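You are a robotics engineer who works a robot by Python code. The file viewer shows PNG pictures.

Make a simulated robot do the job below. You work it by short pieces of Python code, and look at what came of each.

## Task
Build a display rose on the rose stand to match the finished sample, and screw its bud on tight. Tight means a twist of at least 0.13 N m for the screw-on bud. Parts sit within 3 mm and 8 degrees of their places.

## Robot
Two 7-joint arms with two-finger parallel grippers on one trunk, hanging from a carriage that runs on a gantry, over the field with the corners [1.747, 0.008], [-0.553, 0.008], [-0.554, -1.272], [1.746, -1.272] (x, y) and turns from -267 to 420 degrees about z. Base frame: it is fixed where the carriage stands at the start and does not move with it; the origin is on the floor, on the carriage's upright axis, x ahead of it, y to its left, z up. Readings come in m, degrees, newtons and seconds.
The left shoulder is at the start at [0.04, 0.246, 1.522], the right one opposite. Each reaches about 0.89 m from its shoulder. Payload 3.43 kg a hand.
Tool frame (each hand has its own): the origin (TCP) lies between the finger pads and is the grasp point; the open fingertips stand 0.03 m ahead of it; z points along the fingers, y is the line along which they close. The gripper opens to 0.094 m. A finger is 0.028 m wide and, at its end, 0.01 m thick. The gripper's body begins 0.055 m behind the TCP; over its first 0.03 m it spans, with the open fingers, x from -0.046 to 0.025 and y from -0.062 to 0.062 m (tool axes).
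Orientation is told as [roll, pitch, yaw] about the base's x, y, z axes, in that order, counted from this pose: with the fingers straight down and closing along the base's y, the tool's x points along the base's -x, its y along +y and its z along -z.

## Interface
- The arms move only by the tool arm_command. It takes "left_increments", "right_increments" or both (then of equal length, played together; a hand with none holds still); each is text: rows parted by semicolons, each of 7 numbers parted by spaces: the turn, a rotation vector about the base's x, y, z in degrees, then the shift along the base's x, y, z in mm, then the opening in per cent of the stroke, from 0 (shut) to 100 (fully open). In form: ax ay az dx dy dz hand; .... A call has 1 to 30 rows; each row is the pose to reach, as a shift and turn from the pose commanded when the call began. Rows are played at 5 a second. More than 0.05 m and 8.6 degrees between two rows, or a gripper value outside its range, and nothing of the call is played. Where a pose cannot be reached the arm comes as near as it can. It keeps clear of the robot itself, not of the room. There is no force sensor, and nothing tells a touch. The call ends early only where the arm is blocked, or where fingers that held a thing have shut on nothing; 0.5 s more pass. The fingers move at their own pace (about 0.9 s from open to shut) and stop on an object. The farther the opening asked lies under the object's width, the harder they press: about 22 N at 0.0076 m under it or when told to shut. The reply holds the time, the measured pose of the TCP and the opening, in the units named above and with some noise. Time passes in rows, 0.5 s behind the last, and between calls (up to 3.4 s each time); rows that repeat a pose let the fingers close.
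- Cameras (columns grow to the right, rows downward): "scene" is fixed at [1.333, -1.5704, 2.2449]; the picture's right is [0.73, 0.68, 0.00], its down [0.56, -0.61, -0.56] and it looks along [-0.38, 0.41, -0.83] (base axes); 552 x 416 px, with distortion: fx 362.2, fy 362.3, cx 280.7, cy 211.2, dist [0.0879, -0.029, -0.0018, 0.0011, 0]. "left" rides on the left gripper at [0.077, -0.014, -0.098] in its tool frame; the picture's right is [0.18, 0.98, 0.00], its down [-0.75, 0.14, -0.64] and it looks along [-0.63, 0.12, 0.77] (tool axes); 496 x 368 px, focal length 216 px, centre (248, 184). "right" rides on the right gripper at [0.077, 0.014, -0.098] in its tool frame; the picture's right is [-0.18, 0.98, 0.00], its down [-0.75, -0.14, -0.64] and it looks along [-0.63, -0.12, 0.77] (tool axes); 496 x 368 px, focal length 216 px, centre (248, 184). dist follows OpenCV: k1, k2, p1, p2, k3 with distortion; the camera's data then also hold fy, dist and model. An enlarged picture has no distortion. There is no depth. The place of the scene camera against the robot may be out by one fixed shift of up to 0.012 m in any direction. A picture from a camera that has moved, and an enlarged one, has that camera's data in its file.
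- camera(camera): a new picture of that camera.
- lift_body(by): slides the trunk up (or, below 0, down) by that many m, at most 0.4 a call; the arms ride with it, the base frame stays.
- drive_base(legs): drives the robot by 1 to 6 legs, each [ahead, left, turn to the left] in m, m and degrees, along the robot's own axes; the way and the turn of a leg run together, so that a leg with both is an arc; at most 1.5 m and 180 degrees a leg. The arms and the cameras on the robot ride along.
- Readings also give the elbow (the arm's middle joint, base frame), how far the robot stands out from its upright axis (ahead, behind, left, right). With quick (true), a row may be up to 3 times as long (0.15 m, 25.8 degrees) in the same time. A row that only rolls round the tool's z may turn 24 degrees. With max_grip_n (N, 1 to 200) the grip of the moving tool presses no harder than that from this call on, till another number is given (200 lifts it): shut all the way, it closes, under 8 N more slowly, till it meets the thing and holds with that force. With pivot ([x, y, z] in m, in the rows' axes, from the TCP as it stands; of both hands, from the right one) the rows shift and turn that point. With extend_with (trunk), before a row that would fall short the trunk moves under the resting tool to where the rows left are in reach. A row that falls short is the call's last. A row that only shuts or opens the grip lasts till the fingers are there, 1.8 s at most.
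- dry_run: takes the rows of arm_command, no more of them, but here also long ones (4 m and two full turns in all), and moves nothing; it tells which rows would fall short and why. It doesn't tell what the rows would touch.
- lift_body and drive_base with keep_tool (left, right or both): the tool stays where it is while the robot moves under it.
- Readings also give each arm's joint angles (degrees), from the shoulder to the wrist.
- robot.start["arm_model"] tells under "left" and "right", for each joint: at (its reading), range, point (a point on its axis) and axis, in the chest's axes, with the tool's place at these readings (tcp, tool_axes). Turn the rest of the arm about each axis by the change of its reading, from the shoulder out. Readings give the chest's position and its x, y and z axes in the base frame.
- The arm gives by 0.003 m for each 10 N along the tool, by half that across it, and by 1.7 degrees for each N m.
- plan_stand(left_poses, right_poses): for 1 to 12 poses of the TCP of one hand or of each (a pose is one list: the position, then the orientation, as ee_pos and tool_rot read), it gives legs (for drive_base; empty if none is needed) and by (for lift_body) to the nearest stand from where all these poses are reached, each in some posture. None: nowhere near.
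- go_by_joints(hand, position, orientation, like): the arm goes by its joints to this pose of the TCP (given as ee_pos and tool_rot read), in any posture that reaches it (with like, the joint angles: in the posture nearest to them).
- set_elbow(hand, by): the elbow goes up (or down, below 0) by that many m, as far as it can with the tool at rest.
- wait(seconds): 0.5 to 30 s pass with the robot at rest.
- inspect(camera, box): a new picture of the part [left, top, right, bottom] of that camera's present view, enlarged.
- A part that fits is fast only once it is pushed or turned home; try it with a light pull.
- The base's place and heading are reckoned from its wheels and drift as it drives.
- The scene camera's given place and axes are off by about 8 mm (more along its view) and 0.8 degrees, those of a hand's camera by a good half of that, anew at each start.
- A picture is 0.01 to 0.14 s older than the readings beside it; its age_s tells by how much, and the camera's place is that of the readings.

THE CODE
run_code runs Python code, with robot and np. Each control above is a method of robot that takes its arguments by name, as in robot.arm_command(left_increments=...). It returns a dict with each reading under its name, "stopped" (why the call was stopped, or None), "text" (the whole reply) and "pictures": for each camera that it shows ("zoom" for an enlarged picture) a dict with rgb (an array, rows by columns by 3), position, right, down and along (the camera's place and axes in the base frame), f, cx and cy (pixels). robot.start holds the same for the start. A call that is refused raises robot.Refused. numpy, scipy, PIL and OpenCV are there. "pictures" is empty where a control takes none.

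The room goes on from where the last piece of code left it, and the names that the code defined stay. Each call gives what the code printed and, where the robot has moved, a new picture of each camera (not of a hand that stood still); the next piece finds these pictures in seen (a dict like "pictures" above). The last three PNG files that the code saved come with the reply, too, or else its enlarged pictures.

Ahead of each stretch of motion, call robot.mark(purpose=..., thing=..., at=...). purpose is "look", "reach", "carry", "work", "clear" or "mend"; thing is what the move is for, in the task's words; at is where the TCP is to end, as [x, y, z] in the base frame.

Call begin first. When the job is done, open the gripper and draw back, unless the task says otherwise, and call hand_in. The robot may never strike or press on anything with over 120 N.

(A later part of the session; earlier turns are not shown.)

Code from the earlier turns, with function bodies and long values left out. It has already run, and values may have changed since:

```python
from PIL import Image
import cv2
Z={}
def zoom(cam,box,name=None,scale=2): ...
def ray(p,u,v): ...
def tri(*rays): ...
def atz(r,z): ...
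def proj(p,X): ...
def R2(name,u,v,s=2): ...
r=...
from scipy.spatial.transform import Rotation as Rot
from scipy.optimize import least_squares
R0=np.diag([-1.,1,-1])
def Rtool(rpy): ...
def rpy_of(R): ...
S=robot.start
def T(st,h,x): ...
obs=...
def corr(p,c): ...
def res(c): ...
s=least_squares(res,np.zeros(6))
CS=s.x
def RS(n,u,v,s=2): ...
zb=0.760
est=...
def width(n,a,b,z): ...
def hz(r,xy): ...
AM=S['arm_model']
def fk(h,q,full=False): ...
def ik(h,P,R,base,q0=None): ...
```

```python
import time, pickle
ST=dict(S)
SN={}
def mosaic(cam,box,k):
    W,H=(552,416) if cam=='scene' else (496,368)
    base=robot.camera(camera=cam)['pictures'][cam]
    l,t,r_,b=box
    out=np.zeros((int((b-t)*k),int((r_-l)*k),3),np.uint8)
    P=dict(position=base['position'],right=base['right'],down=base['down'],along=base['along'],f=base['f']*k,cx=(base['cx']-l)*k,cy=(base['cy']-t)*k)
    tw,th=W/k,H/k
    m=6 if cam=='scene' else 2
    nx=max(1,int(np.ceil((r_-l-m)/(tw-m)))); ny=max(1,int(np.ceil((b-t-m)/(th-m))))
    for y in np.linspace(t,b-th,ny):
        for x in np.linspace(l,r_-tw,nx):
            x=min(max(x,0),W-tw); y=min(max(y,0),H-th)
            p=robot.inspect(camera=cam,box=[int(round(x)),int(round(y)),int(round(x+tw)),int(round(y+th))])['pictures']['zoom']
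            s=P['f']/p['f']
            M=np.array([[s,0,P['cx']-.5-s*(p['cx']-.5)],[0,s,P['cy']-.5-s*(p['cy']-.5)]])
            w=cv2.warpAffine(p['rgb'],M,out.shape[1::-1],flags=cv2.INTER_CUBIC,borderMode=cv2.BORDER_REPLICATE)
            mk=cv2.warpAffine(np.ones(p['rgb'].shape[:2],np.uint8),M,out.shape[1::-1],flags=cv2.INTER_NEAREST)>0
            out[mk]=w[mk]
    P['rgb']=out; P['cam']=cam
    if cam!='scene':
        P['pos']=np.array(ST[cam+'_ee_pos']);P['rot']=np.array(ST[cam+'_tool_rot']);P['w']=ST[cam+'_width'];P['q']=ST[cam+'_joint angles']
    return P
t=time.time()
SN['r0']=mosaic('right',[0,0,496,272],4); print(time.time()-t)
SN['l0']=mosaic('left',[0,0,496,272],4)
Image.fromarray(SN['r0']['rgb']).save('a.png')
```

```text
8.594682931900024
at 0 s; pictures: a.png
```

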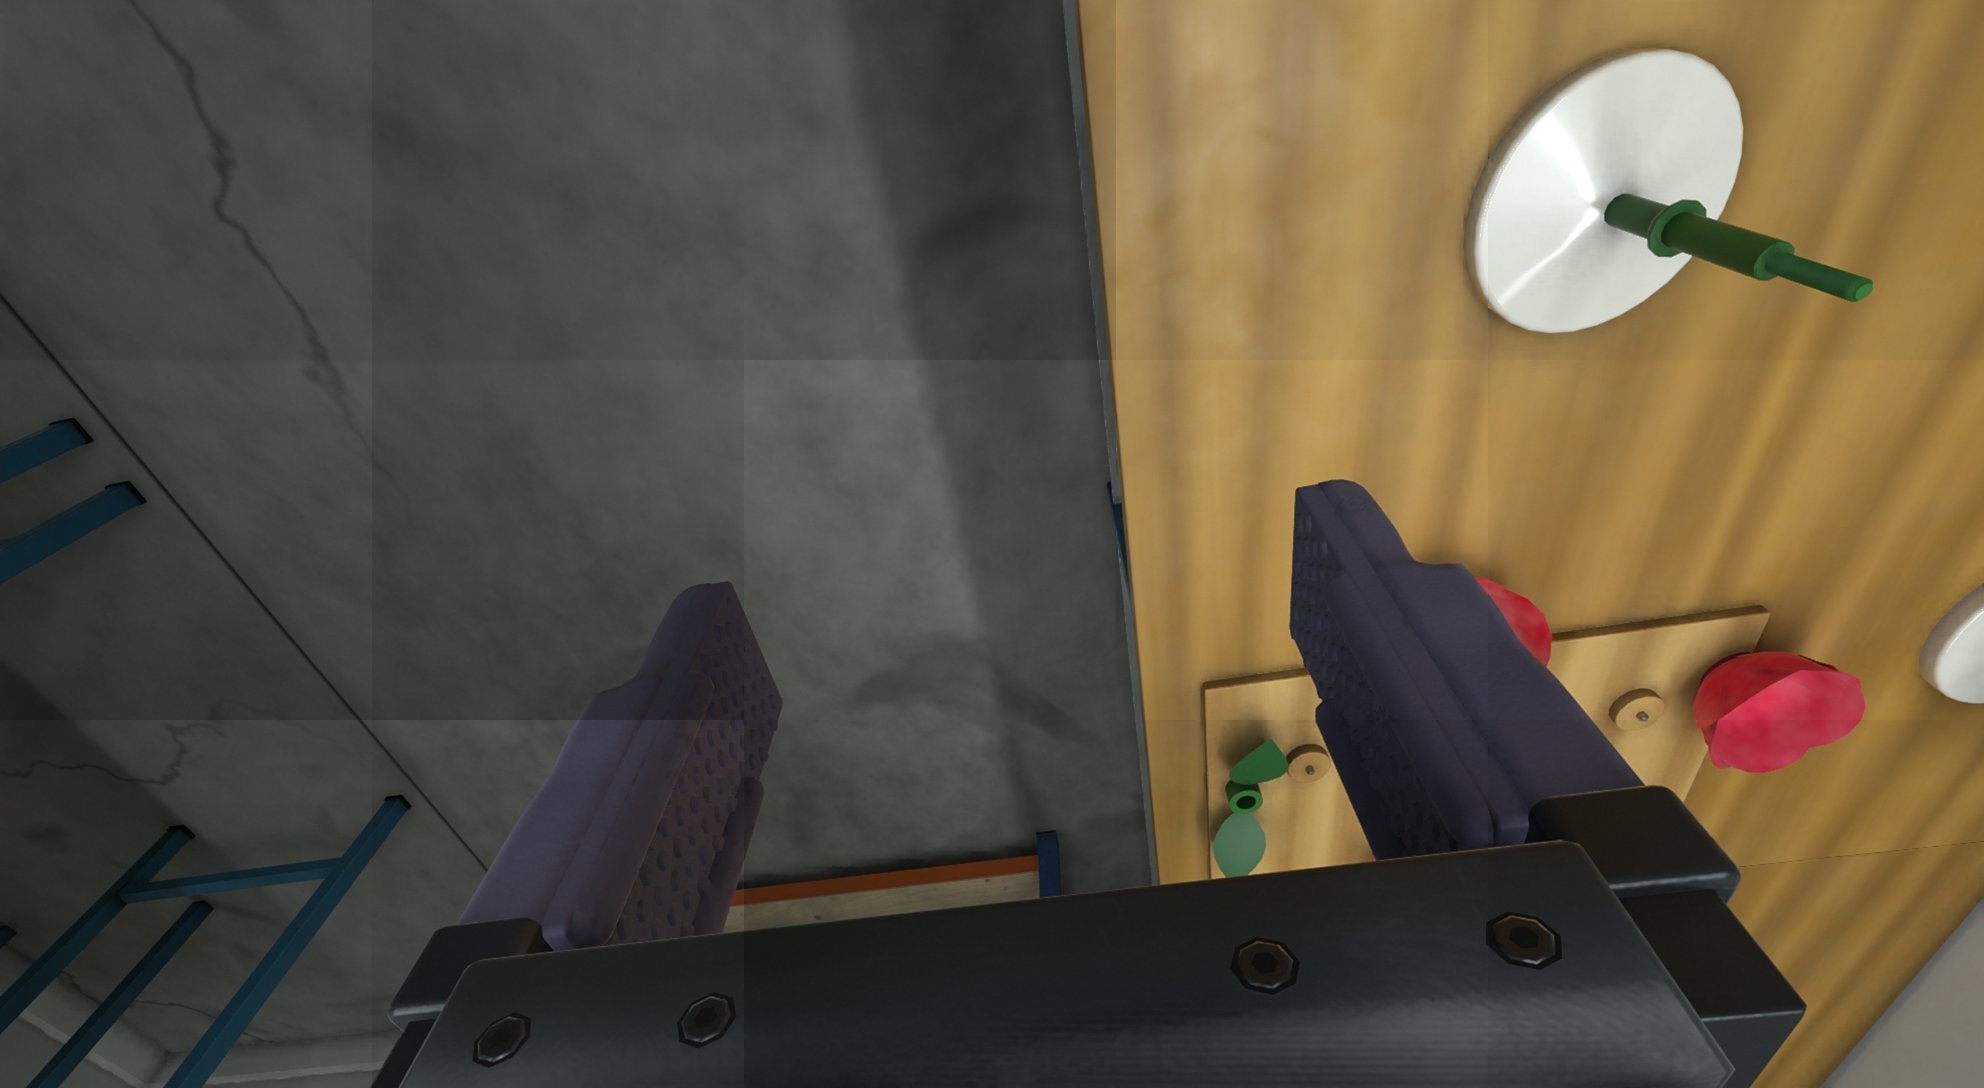

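```python
SN['s0']=mosaic('scene',[340,45,552,200],6)
robot.mark(purpose='reach',thing='leaf collar of the display rose',at=[0.87,-0.06,0.795])
r=robot.drive_base(legs=[[0.298,-0.738,90]]); ST=r
print(r['text'])
```

```text
time: 4.3
left_ee_pos: [0.4179, 0.1748, 1.0317]
left_tool_rot: [0.0, 0.0, 91.0]
left_width: 0.0942
left_joint angles: [2.3, 0.1, -2.5, 98.5, 1.0, -100.8, 1.5]
left_elbow: [0.4117, -0.1848, 1.1825]
right_ee_pos: [0.8082, 0.2826, 1.0674]
right_tool_rot: [0.0, 0.0, 91.1]
right_width: 0.0939
right_joint angles: [21.3, -3.3, -9.5, 79.5, 1.9, -101.1, 8.2]
right_elbow: [0.8756, -0.0689, 1.2176]
trunk travel left (down, up): [-0.675, 0.106]
robot x, y, heading: [0.6609, -0.2657, 91.1]
stands out: [0.593, 0.094, 0.304, 0.307]
chest position: [0.6572, -0.2674, 1.5214]
chest axes: [[-0.0168, 0.9999, -0.0002], [-0.9999, -0.0168, 0.0002], [0.0002, 0.0002, 1.0]]
cut short: leg 1
at 4 s; pictures: scene, right, left, 066_zoom.png, 067_zoom.png, 068_zoom.png
```

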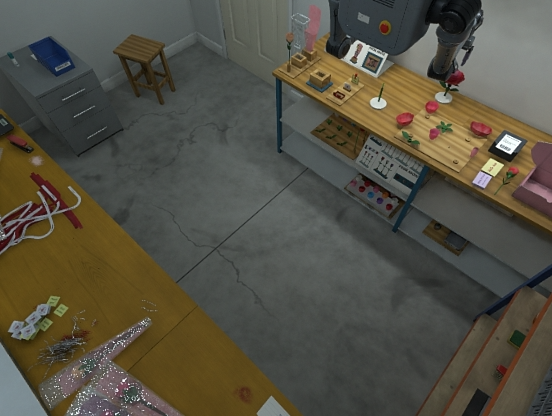

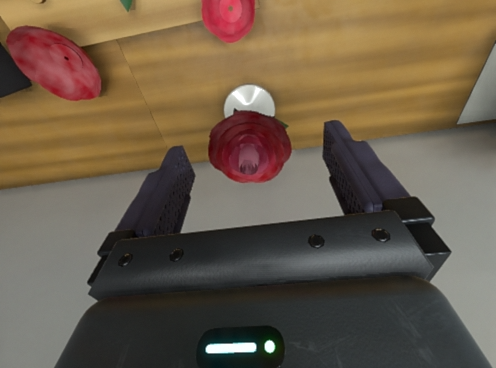

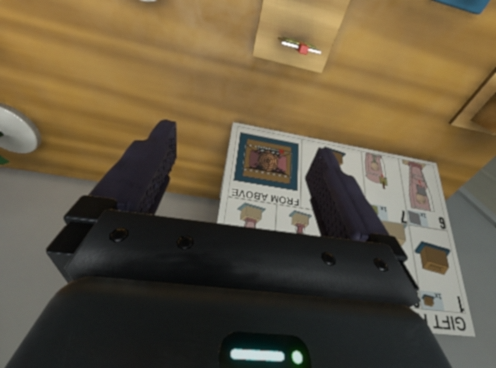

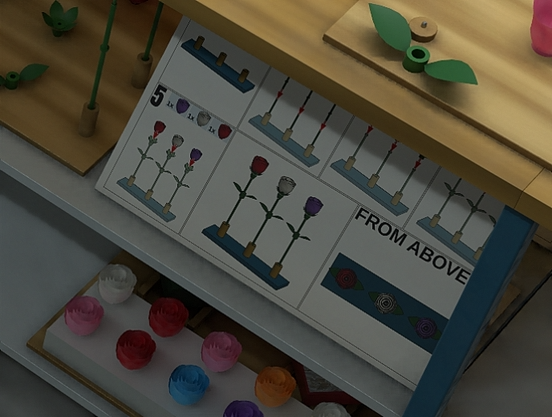

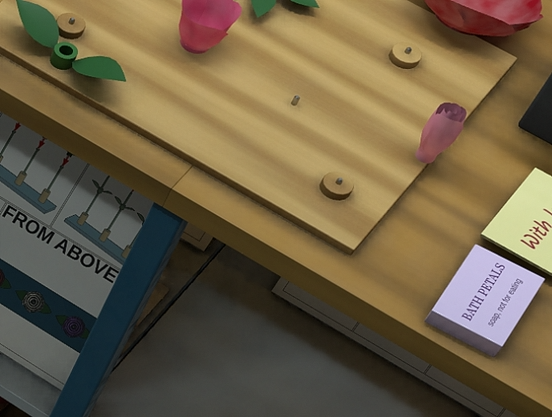

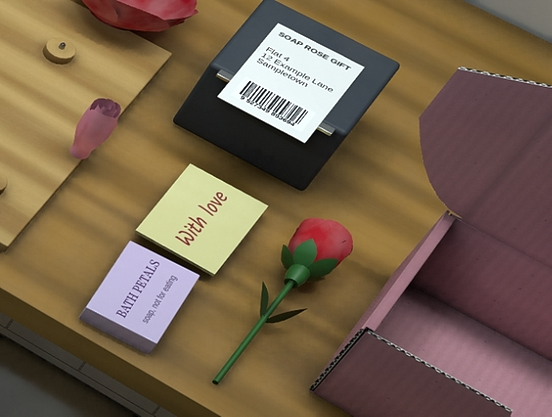

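```python
SN['r1']=mosaic('right',[0,0,496,272],4)
SN['l1']=mosaic('left',[0,0,496,272],4)
Image.fromarray(SN['r1']['rgb']).save('a.png')
p=zoom('right',[185,92,315,190],'samp1',2.5)
SN['s1']=mosaic('scene',[340,30,552,185],6)
ST1=dict(ST)
```

```text
at 4 s; pictures: a.png, samp1.png
```

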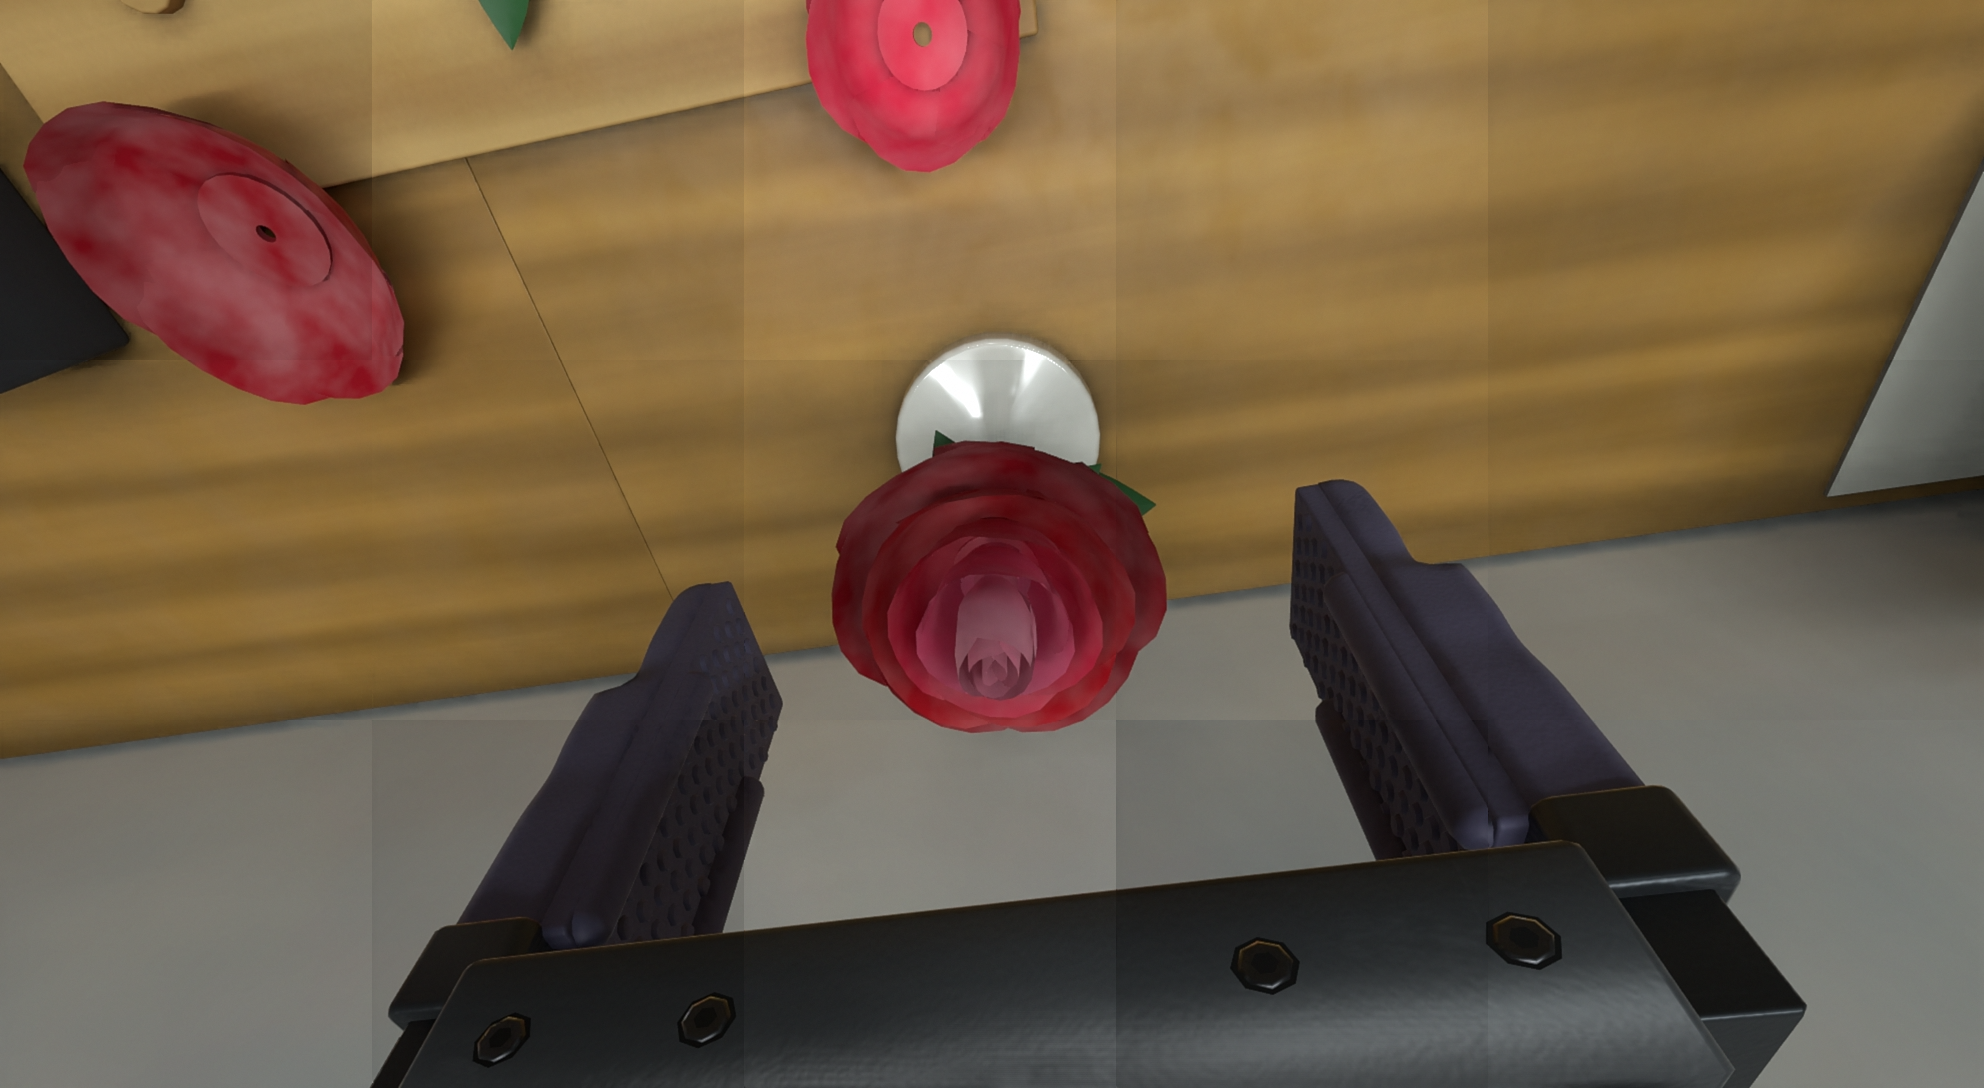

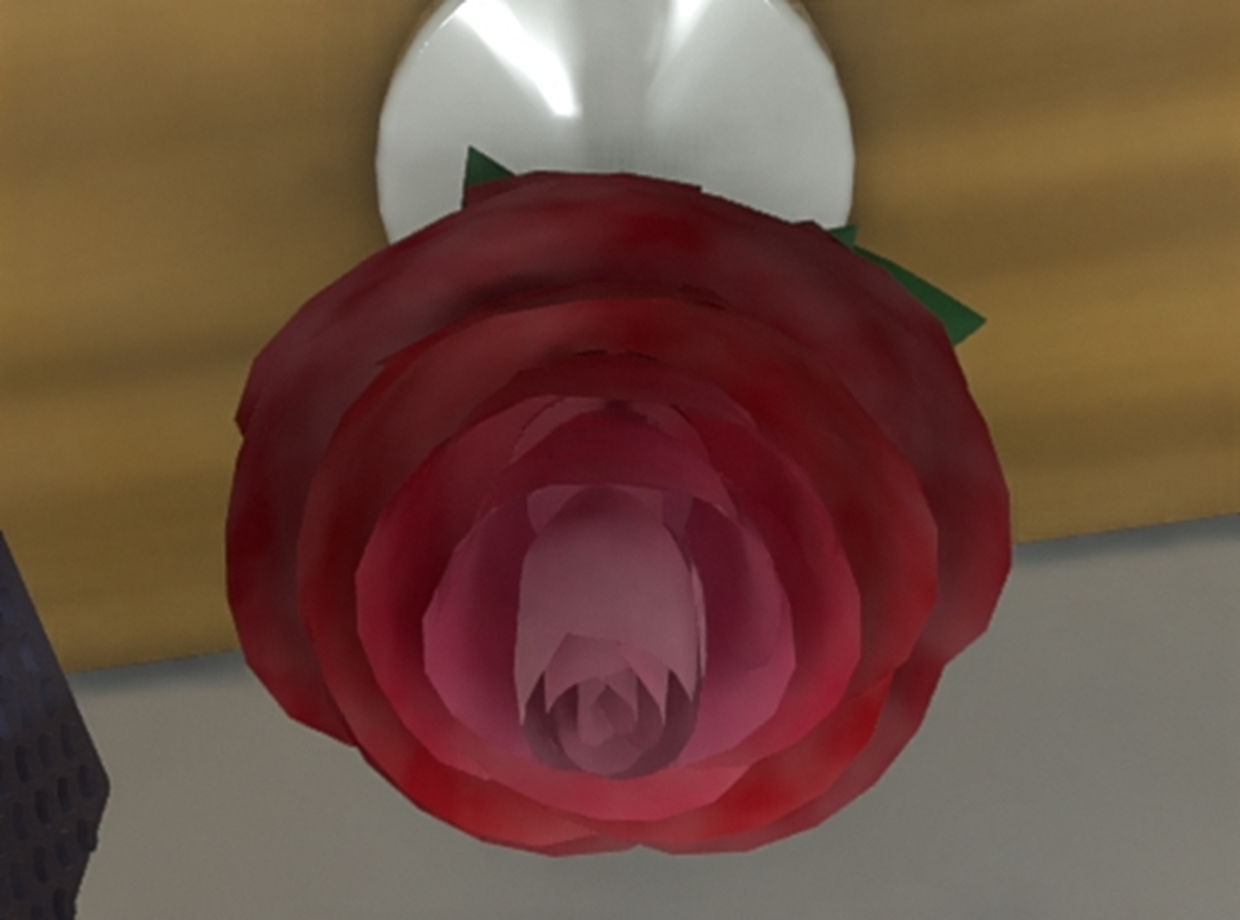

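```python
r=robot.lift_body(by=-0.07); ST=r; ST2=dict(r)
print(r['text'])
SN['r2']=mosaic('right',[0,0,496,272],4)
SN['l2']=mosaic('left',[0,0,496,272],4)
SN['s2']=mosaic('scene',[340,30,552,185],6)
Image.fromarray(SN['r2']['rgb']).save('a.png')
p=zoom('right',[170,110,330,229],'samp2',2.5)
Image.fromarray(SN['s2']['rgb']).save('b.png')
```

```text
time: 5.7
left_ee_pos: [0.4198, 0.1761, 0.962]
left_tool_rot: [0.0, 0.0, 91.0]
left_width: 0.0942
left_joint angles: [2.3, 0.1, -2.5, 98.6, 1.0, -100.9, 1.5]
left_elbow: [0.4111, -0.1862, 1.1158]
right_ee_pos: [0.8104, 0.2838, 0.9968]
right_tool_rot: [0.0, 0.0, 91.1]
right_width: 0.0939
right_joint angles: [21.3, -3.5, -9.0, 79.5, 0.3, -101.1, 9.4]
right_elbow: [0.8734, -0.0701, 1.147]
trunk travel left (down, up): [-0.605, 0.176]
robot x, y, heading: [0.6612, -0.2656, 91.1]
stands out: [0.593, 0.094, 0.304, 0.307]
chest position: [0.6575, -0.2654, 1.4519]
chest axes: [[-0.017, 0.9999, 0.0001], [-0.9999, -0.017, 0.0], [0.0, -0.0001, 1.0]]
at 6 s; pictures: scene, right, left, a.png, samp2.png, b.png
```

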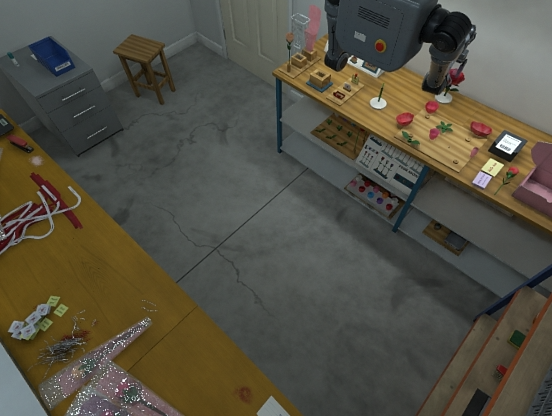

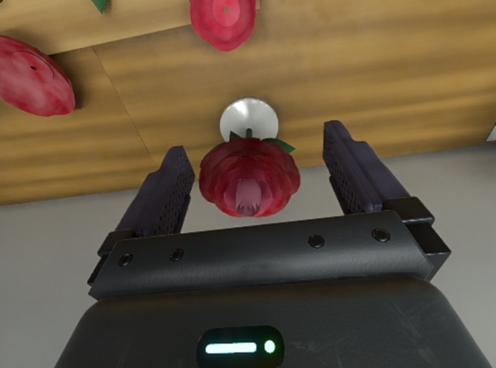

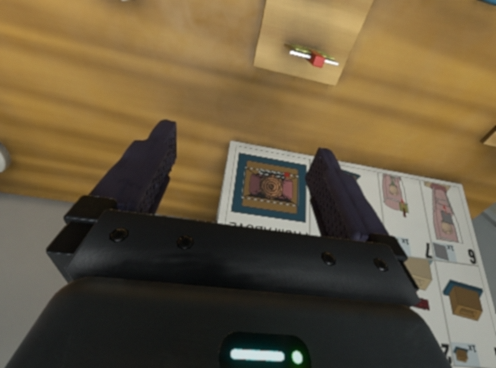

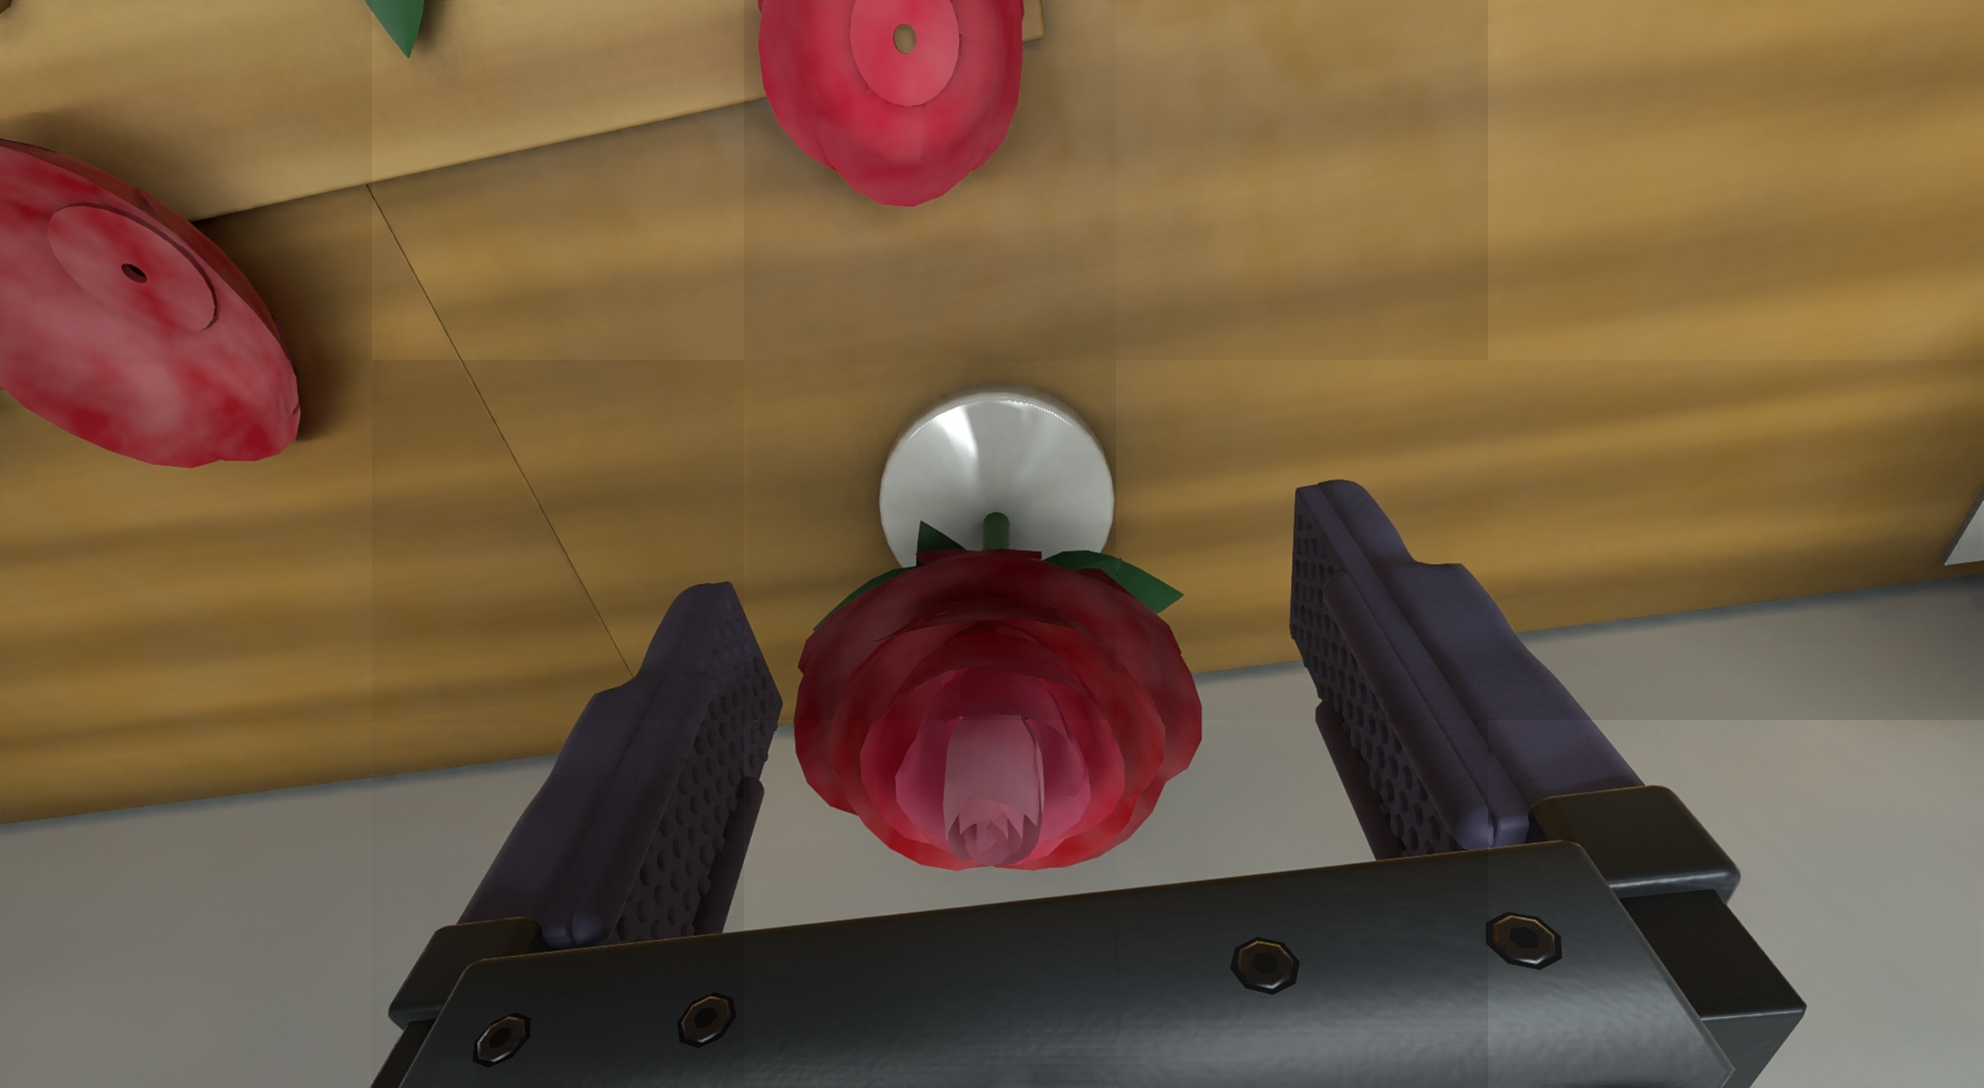

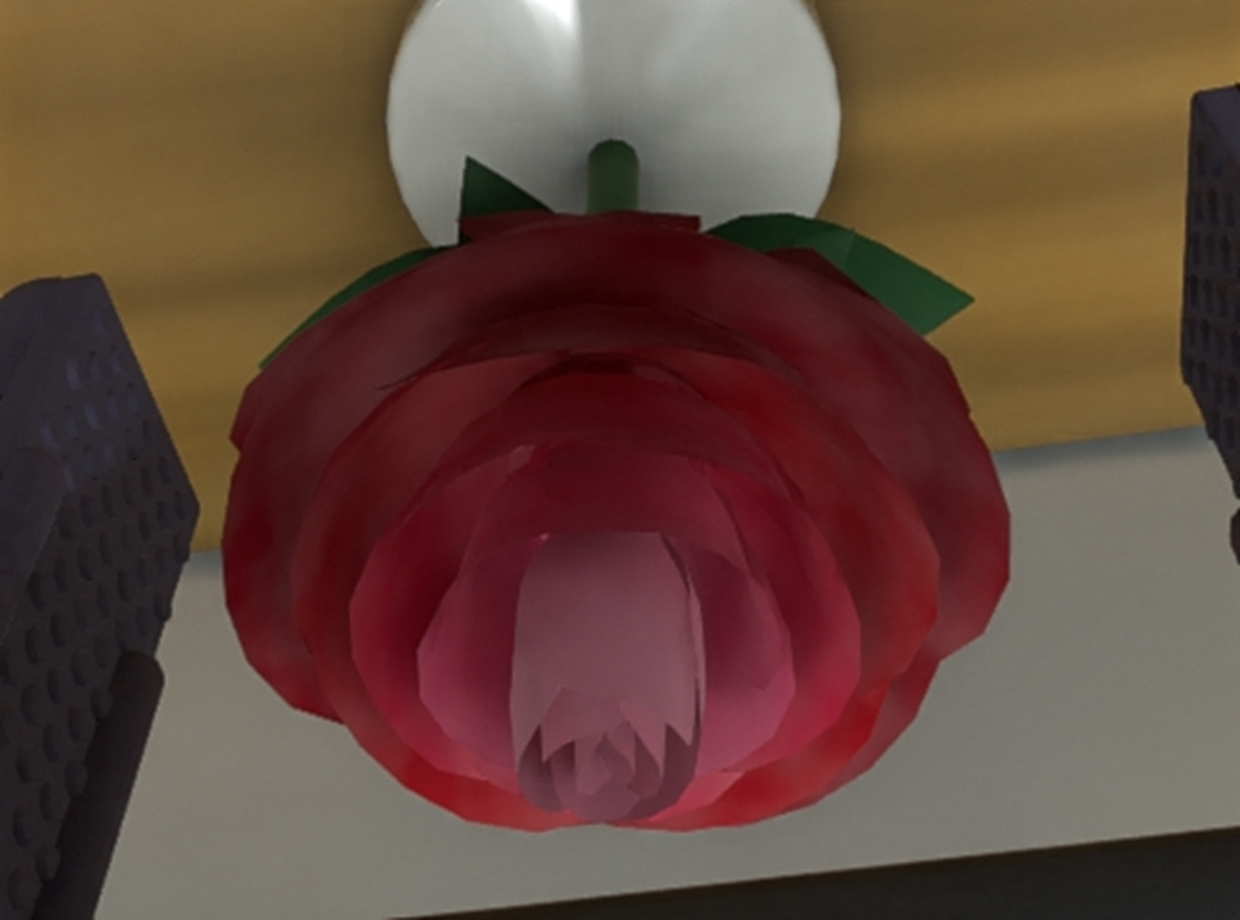

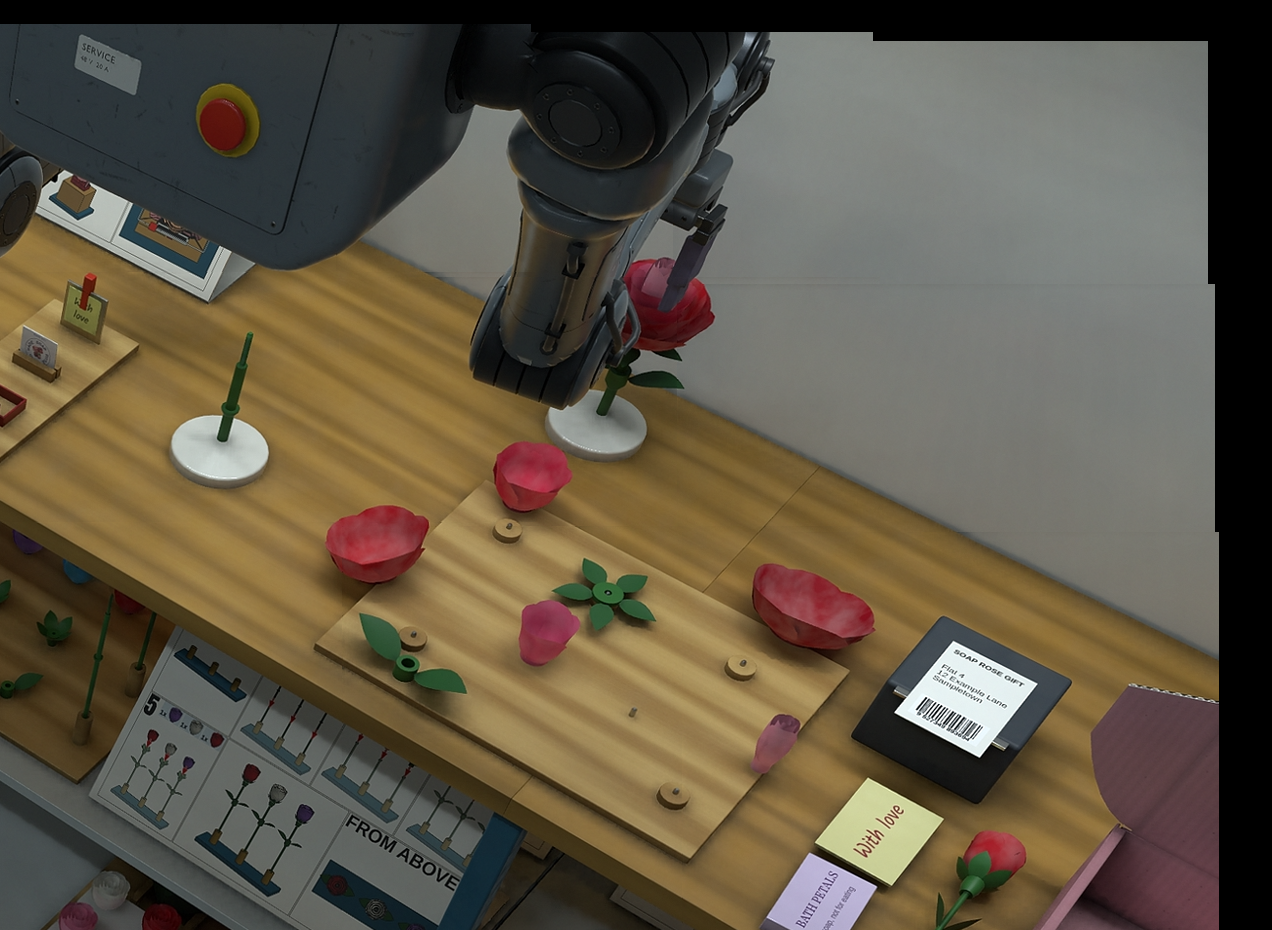

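```python
from scipy.spatial.transform import Slerp
CMD={}
for h in('left','right'):
    CMD[h]=[(np.array(ST2[h+'_ee_pos'])+np.array(ST1[h+'_ee_pos'])-[0,0,.07])/2,Rtool(ST2[h+'_tool_rot']),100.]
LOG=[]
def path(h,wps,step=0.035,astep=7.5,n=None,ease=True,rnd=0.0):
    """wps: list of (P,R,open%); returns evenly timed poses"""
    P=[CMD[h][0]]+[np.array(w[0],float) for w in wps]; R=[CMD[h][1]]+[w[1] for w in wps]; G=[CMD[h][2]]+[w[2] for w in wps]
    c=[max(np.linalg.norm(P[i+1]-P[i])/step,np.degrees(Rot.from_matrix(R[i+1]@R[i].T).magnitude())/astep,1e-3) for i in range(len(wps))]
    s=np.r_[0,np.cumsum(c)]
    if n is None: n=max(1,int(np.ceil(s[-1]+(1 if ease and s[-1]>1 else 0))))
    w=np.ones(n)
    if ease and n>=3: w[0]=w[-1]=.5
    ts=np.cumsum(w)/w.sum()*s[-1]; ts[-1]=s[-1]
    sl=Slerp(s,Rot.from_matrix(np.array(R))); P=np.array(P)
    out=[]
    for t in ts:
        d=min(rnd,t,s[-1]-t); tt=np.linspace(t-d,t+d,9)
        p=np.array([np.interp(tt,s,P[:,k]).mean() for k in range(3)])
        out.append((p,sl(min(t,s[-1])).as_matrix(),float(np.interp(t,s,G))))
    return out
def rows(h,ps):
    o=[]
    for p,R,g in ps:
        a=np.degrees(Rot.from_matrix(R@CMD[h][1].T).as_rotvec()); d=(p-CMD[h][0])*1000
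        o.append(' '.join('%.3f'%x for x in (*a,*d,g)))
    return '; '.join(o)
def dry(**k):
    return robot.dry_run(**{h+'_increments':rows(h,k[h]) for h in k})['text']
def play(left=None,right=None,**kw):
    global ST
    k={h:v for h,v in(('left',left),('right',right)) if v}
    r=robot.arm_command(**{h+'_increments':rows(h,k[h]) for h in k},**kw)
    ST=dict(ST); ST.update({a:b for a,b in r.items() if a!='pictures'})
    for h in k:
        CMD[h]=list(k[h][-1])
        e=(np.array(r[h+'_ee_pos'])-CMD[h][0])*1000; er=np.degrees(Rot.from_matrix(Rtool(r[h+'_tool_rot'])@CMD[h][1].T).as_rotvec())
        print(h,'t',r['time'],'pos',r[h+'_ee_pos'],'rot',r[h+'_tool_rot'],'w',r[h+'_width'],'err mm',e.round(1),'deg',er.round(2),'q',r[h+'_joint angles'])
    LOG.append(({h:list(CMD[h]) for h in CMD},{a:b for a,b in r.items() if a!='pictures'}))
    known=('time','left_','right_','trunk travel','robot x','stands out','chest')
    ex=[l for l in r['text'].split('\n') if not l.startswith(known)]
    if r['stopped'] or ex: print('STOPPED',r['stopped'],ex)
    return r
def MR(n,u,v): return ray(SN[n],u,v)
print('sample base',tri(MR('r2',996,523),RS('ss',412,628)),'corner2',tri(MR('r2',1044,37),RS('sa',621,60)))
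print('sample leaf tip -x',tri(MR('r2',1184,595),MR('r1',1156,505),RS('ss',305,355)))
print('sample sepal',tri(MR('r2',921,520),MR('r1',936,430),RS('ss',478,484)))
print('board leaf tip',tri(MR('r0',1272,739),RS('sa',223,474)))
base=np.array([.6575,-.2664,1.4517,91.])
AX=np.array([.570,.077])
az=np.radians(40); RL=Rtool([0,-70,40]); camL=np.r_[AX-.25*np.array([np.cos(az),np.sin(az)])-.014*np.array([-np.sin(az),np.cos(az)]),.895]
PL=camL-RL@[.077,-.014,-.098]; print(PL,RL[:,2],ik('left',PL,RL,base))
for P in [(0.87,-0.06,0.9),(0.87,-0.06,0.795),(.57,.077,.96),(.57,.077,.85)]: print(ik('right',P,Rtool([0,0,175]),base))
pr=path('right',[((0.87,-0.06,0.89),Rtool([0,0,172]),50)]); pl=path('left',[(PL,RL,100)],n=len(pr)); print(len(pr)); print(dry(left=pl,right=pr))
```

```text
sample base (array([0.8237, 0.3628, 0.7769]), [np.float64(3.7), np.float64(3.7)]) corner2 (array([0.7852, 0.2155, 0.7635]), [np.float64(3.8), np.float64(3.8)])
sample leaf tip -x (array([0.7588, 0.3647, 0.8445]), [np.float64(1.4), np.float64(2.6), np.float64(4.0)])
sample sepal (array([0.8358, 0.314 , 0.8664]), [np.float64(1.6), np.float64(3.2), np.float64(4.7)])
board leaf tip (array([ 0.8073, -0.0501,  0.7913]), [np.float64(2.1), np.float64(2.1)])
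[ 0.4692 -0.0076  0.9338] [ 0.7198  0.604  -0.342 ] (array([-38.6811,  17.8025,   6.9456, 102.8892, -48.8752,  10.4346,
        -6.3543]), np.float64(0.0012294434352168033))
(array([-34.8813,   6.2517,   0.7535, 119.658 , -46.3464, -82.3008,
       -34.9455]), np.float64(0.0014381341479886628))
(array([-21.8423,  28.6067, -26.2389,  99.3513, -30.9282, -62.8937,
       -20.0161]), np.float64(0.000657867180999132))
(array([  5.1108,  -9.6495, -39.0114,  88.7214, -25.8122, -99.7346,
       -18.6967]), np.float64(0.0002498698536615543))
(array([ 10.6892,  -6.3408, -46.3414,  69.1947, -21.0685, -80.5045,
       -16.6138]), np.float64(0.00029725992851213704))
12
right hand would fall short: row 4, 5, 6, 7, 8, 9, 10, 11, 12 (row 4: the arm would meet the robot's body; short by 0.033 m and 7.0 degrees; another posture of the arm reaches the last pose; with extend_with the robot looks for a place from which the rows are in reach)
at 6 s; pictures: scene
```

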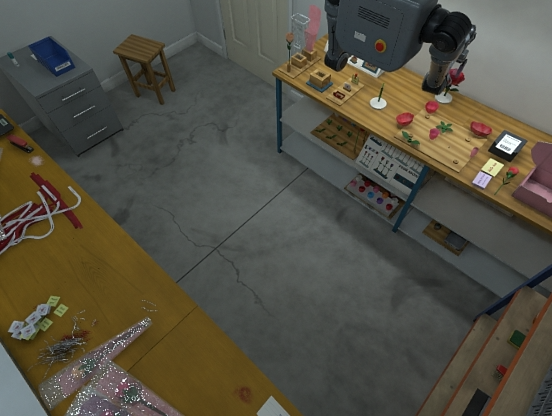

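```python
for mid,ym,ye in [((0.84,0.11,0.96),91,91),((0.87,0.11,0.96),130,172),((0.90,0.11,0.96),130,172),((0.93,0.12,0.96),130,172),((0.84,0.11,0.96),45,-8)]:
    pr=path('right',[(mid,Rtool([0,0,ym]),75),((0.87,-0.06,0.89),Rtool([0,0,ye]),50)],rnd=1.5); print(mid,ye,len(pr),dry(right=pr))
```

```text
(0.84, 0.11, 0.96) 91 12 every row is in reach
(0.87, 0.11, 0.96) 172 12 right hand would fall short: row 3, 4, 5, 6, 7, 8, 9, 10, 11, 12 (row 3: the arm would meet the robot's body; short by 0.035 m and 7.0 degrees; another posture of the arm reaches the last pose; with extend_with the robot looks for a place from which the rows are in reach)
(0.9, 0.11, 0.96) 172 13 right hand would fall short: row 3, 4, 5, 6, 7, 8, 9, 10, 11, 12, 13 (row 3: the arm would meet the robot's body; short by 0.03 m and 6.0 degrees; another posture of the arm reaches the last pose; with extend_with the robot looks for a place from which the rows are in reach)
(0.93, 0.12, 0.96) 172 13 right hand would fall short: row 3, 4, 5, 6, 7, 8, 9, 10, 11, 12, 13 (row 3: the arm would meet the robot's body; short by 0.034 m and 6.0 degrees; another posture of the arm reaches the last pose; with extend_with the robot looks for a place from which the rows are in reach)
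(0.84, 0.11, 0.96) -8 15 every row is in reach
at 6 s; pictures: scene
```

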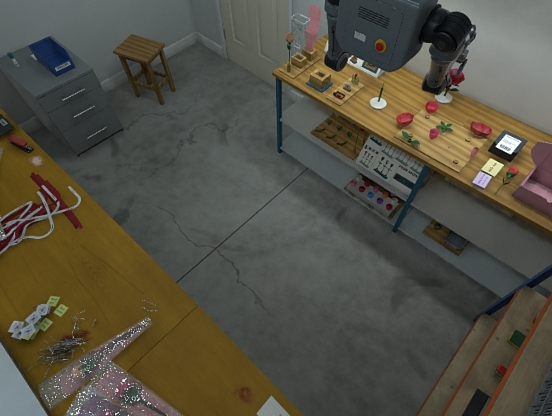

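```python
def Y(a): return Rtool([0,0,a])
def dryw(h,wps): return dry(**{h:[(np.array(p,float),R,g) for p,R,g in wps]})
P0=CMD['right'][0]
print(dryw('right',[(P0,Y(a),100) for a in (100,110,120,130,150,172)]))
print(dryw('right',[((0.87,-0.06,0.89),Y(a),100) for a in (91,110,120,130,150,172)]))
print(dryw('right',[((0.85,0.11,0.95),Y(91),100),((0.87,-0.06,0.89),Y(172),100),((0.87,-0.06,0.795),Y(172),100),((0.8,-0.03,0.9),Y(175),100),((0.57,0.077,0.96),Y(180),100),((0.57,0.077,0.85),Y(180),100)]))
print(dryw('right',[((0.85,0.11,0.95),Y(45),100),((0.87,-0.06,0.89),Y(-8),100),((0.87,-0.06,0.795),Y(-8),100),((0.8,-0.03,0.9),Y(-5),100),((0.57,0.077,0.96),Y(0),100),((0.57,0.077,0.85),Y(0),100)]))
print(dryw('right',[((0.87,-0.06,0.89),Y(91),100),((0.87,-0.06,0.795),Y(91),100),((0.8,-0.03,0.9),Y(91),100),((0.57,0.077,0.96),Y(91),100),((0.57,0.077,0.85),Y(91),100)]))
```

```text
right hand would fall short: row 5, 6 (row 5: the arm would meet the robot's body; short by 0.0 m and 22.0 degrees; another posture of the arm reaches the last pose; with extend_with the robot looks for a place from which the rows are in reach)
every row is in reach
every row is in reach
every row is in reach
every row is in reach
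at 6 s; pictures: scene
```

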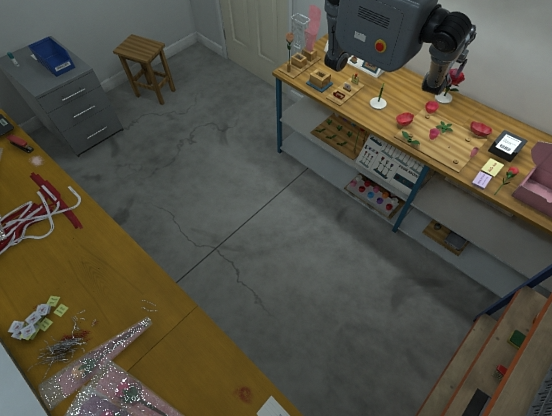

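```python
plall=path('left',[(PL,RL,100)],n=2,ease=False)
pl=path('left',[plall[0]]); pr=path('right',[((0.85,0.09,0.96),Y(95),80)],n=len(pl)); t=dry(left=pl,right=pr); print(len(pl),t)
if t.startswith('every'):
    robot.mark(purpose='reach',thing='leaf collar of the display rose',at=[0.87,-0.06,0.795])
    play(left=pl,right=pr)
    SN['r3']=mosaic('right',[0,0,496,272],4); SN['l3']=mosaic('left',[0,0,496,272],4)
    Image.fromarray(SN['r3']['rgb']).save('a.png');Image.fromarray(SN['l3']['rgb']).save('b.png')
```

```text
7 left hand would fall short: row 4, 5, 6, 7 (row 4: the arm would meet the robot's body; short by 0.016 m and 7.0 degrees; another posture of the arm reaches the last pose; with extend_with the robot looks for a place from which the rows are in reach)
at 6 s; pictures: scene
```

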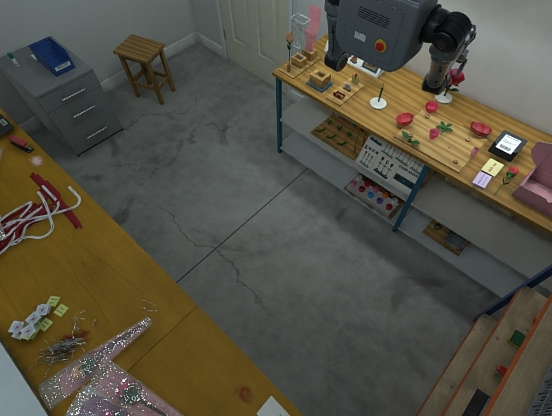

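```python
def leftpose(azd,dist=.25,z=.895,pitch=-70):
    az=np.radians(azd); RL=Rtool([0,pitch,azd]); cam=np.r_[AX-dist*np.array([np.cos(az),np.sin(az)])-.014*np.array([-np.sin(az),np.cos(az)]),z]
    return cam-RL@[.077,-.014,-.098],RL
for azd in (40,50,60):
    PL,RL=leftpose(azd)
    for mid,o in [((0.44,0.08,0.95),(0,-35,85)),((0.42,0.07,0.95),(0,-35,72))]:
        pl=path('left',[(mid,Rtool(o),100),(PL,RL,100)]); print(azd,PL,o,len(pl),dry(left=pl)[:150])
```

```text
40 [ 0.4692 -0.0076  0.9338] (0, -35, 85) 14 every row is in reach
40 [ 0.4692 -0.0076  0.9338] (0, -35, 72) 13 every row is in reach
50 [ 0.4854 -0.0238  0.9338] (0, -35, 85) 13 every row is in reach
50 [ 0.4854 -0.0238  0.9338] (0, -35, 72) 12 every row is in reach
60 [ 0.5042 -0.0369  0.9338] (0, -35, 85) 12 every row is in reach
60 [ 0.5042 -0.0369  0.9338] (0, -35, 72) 12 every row is in reach
at 6 s; pictures: scene
```

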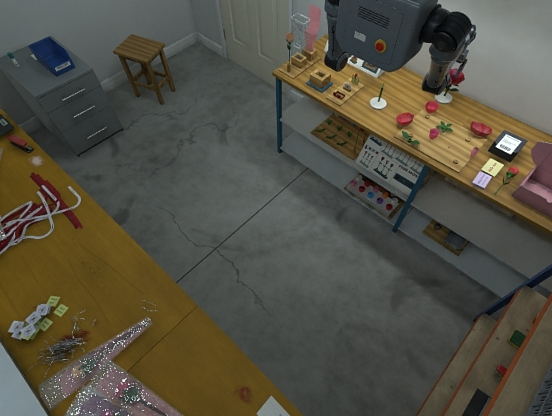

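```python
PL,RL=leftpose(22); midL=((0.425,0.085,0.95),Rtool((0,-35,68)),100)
pl=path('left',[midL,(PL,RL,100)]); t0=dry(left=pl); print(PL,len(pl),t0[:150])
pl=path('left',[midL]); pr=path('right',[((0.85,0.09,0.96),Y(95),80)],n=len(pl)); t=dry(left=pl,right=pr); print(len(pl),t)
if t.startswith('every') and t0.startswith('every'):
    robot.mark(purpose='reach',thing='leaf collar of the display rose',at=[0.87,-0.06,0.795])
    play(left=pl,right=pr)
    SN['r3']=mosaic('right',[0,0,496,272],4); SN['l3']=mosaic('left',[0,0,496,272],4)
    Image.fromarray(SN['r3']['rgb']).save('a.png');Image.fromarray(SN['l3']['rgb']).save('b.png')
```

```text
[0.448  0.0277 0.9338] 15 every row is in reach
7 every row is in reach
left t 8.7 pos [0.4243, 0.0823, 0.9485] rot [-0.2, -34.9, 68.3] w 0.0942 err mm [-0.7 -2.7 -1.5] deg [-0.15 -0.11  0.19] q [-27.9, -1.2, 12.7, 118.0, -40.5, -52.5, 7.3]
right t 8.7 pos [0.85, 0.0892, 0.9613] rot [-0.1, -0.1, 95.0] w 0.0741 err mm [ 0.  -0.8  1.3] deg [ 0.11 -0.09 -0.  ] q [-12.9, -0.2, -5.6, 113.4, -7.7, -100.7, 9.1]
STOPPED None ["left joints allow a turn about the tool's z of: [230.0, -20.0]", "right joints allow a turn about the tool's z of: [210.0, -10.0]"]
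at 9 s; pictures: scene, right, left, a.png, b.png
```

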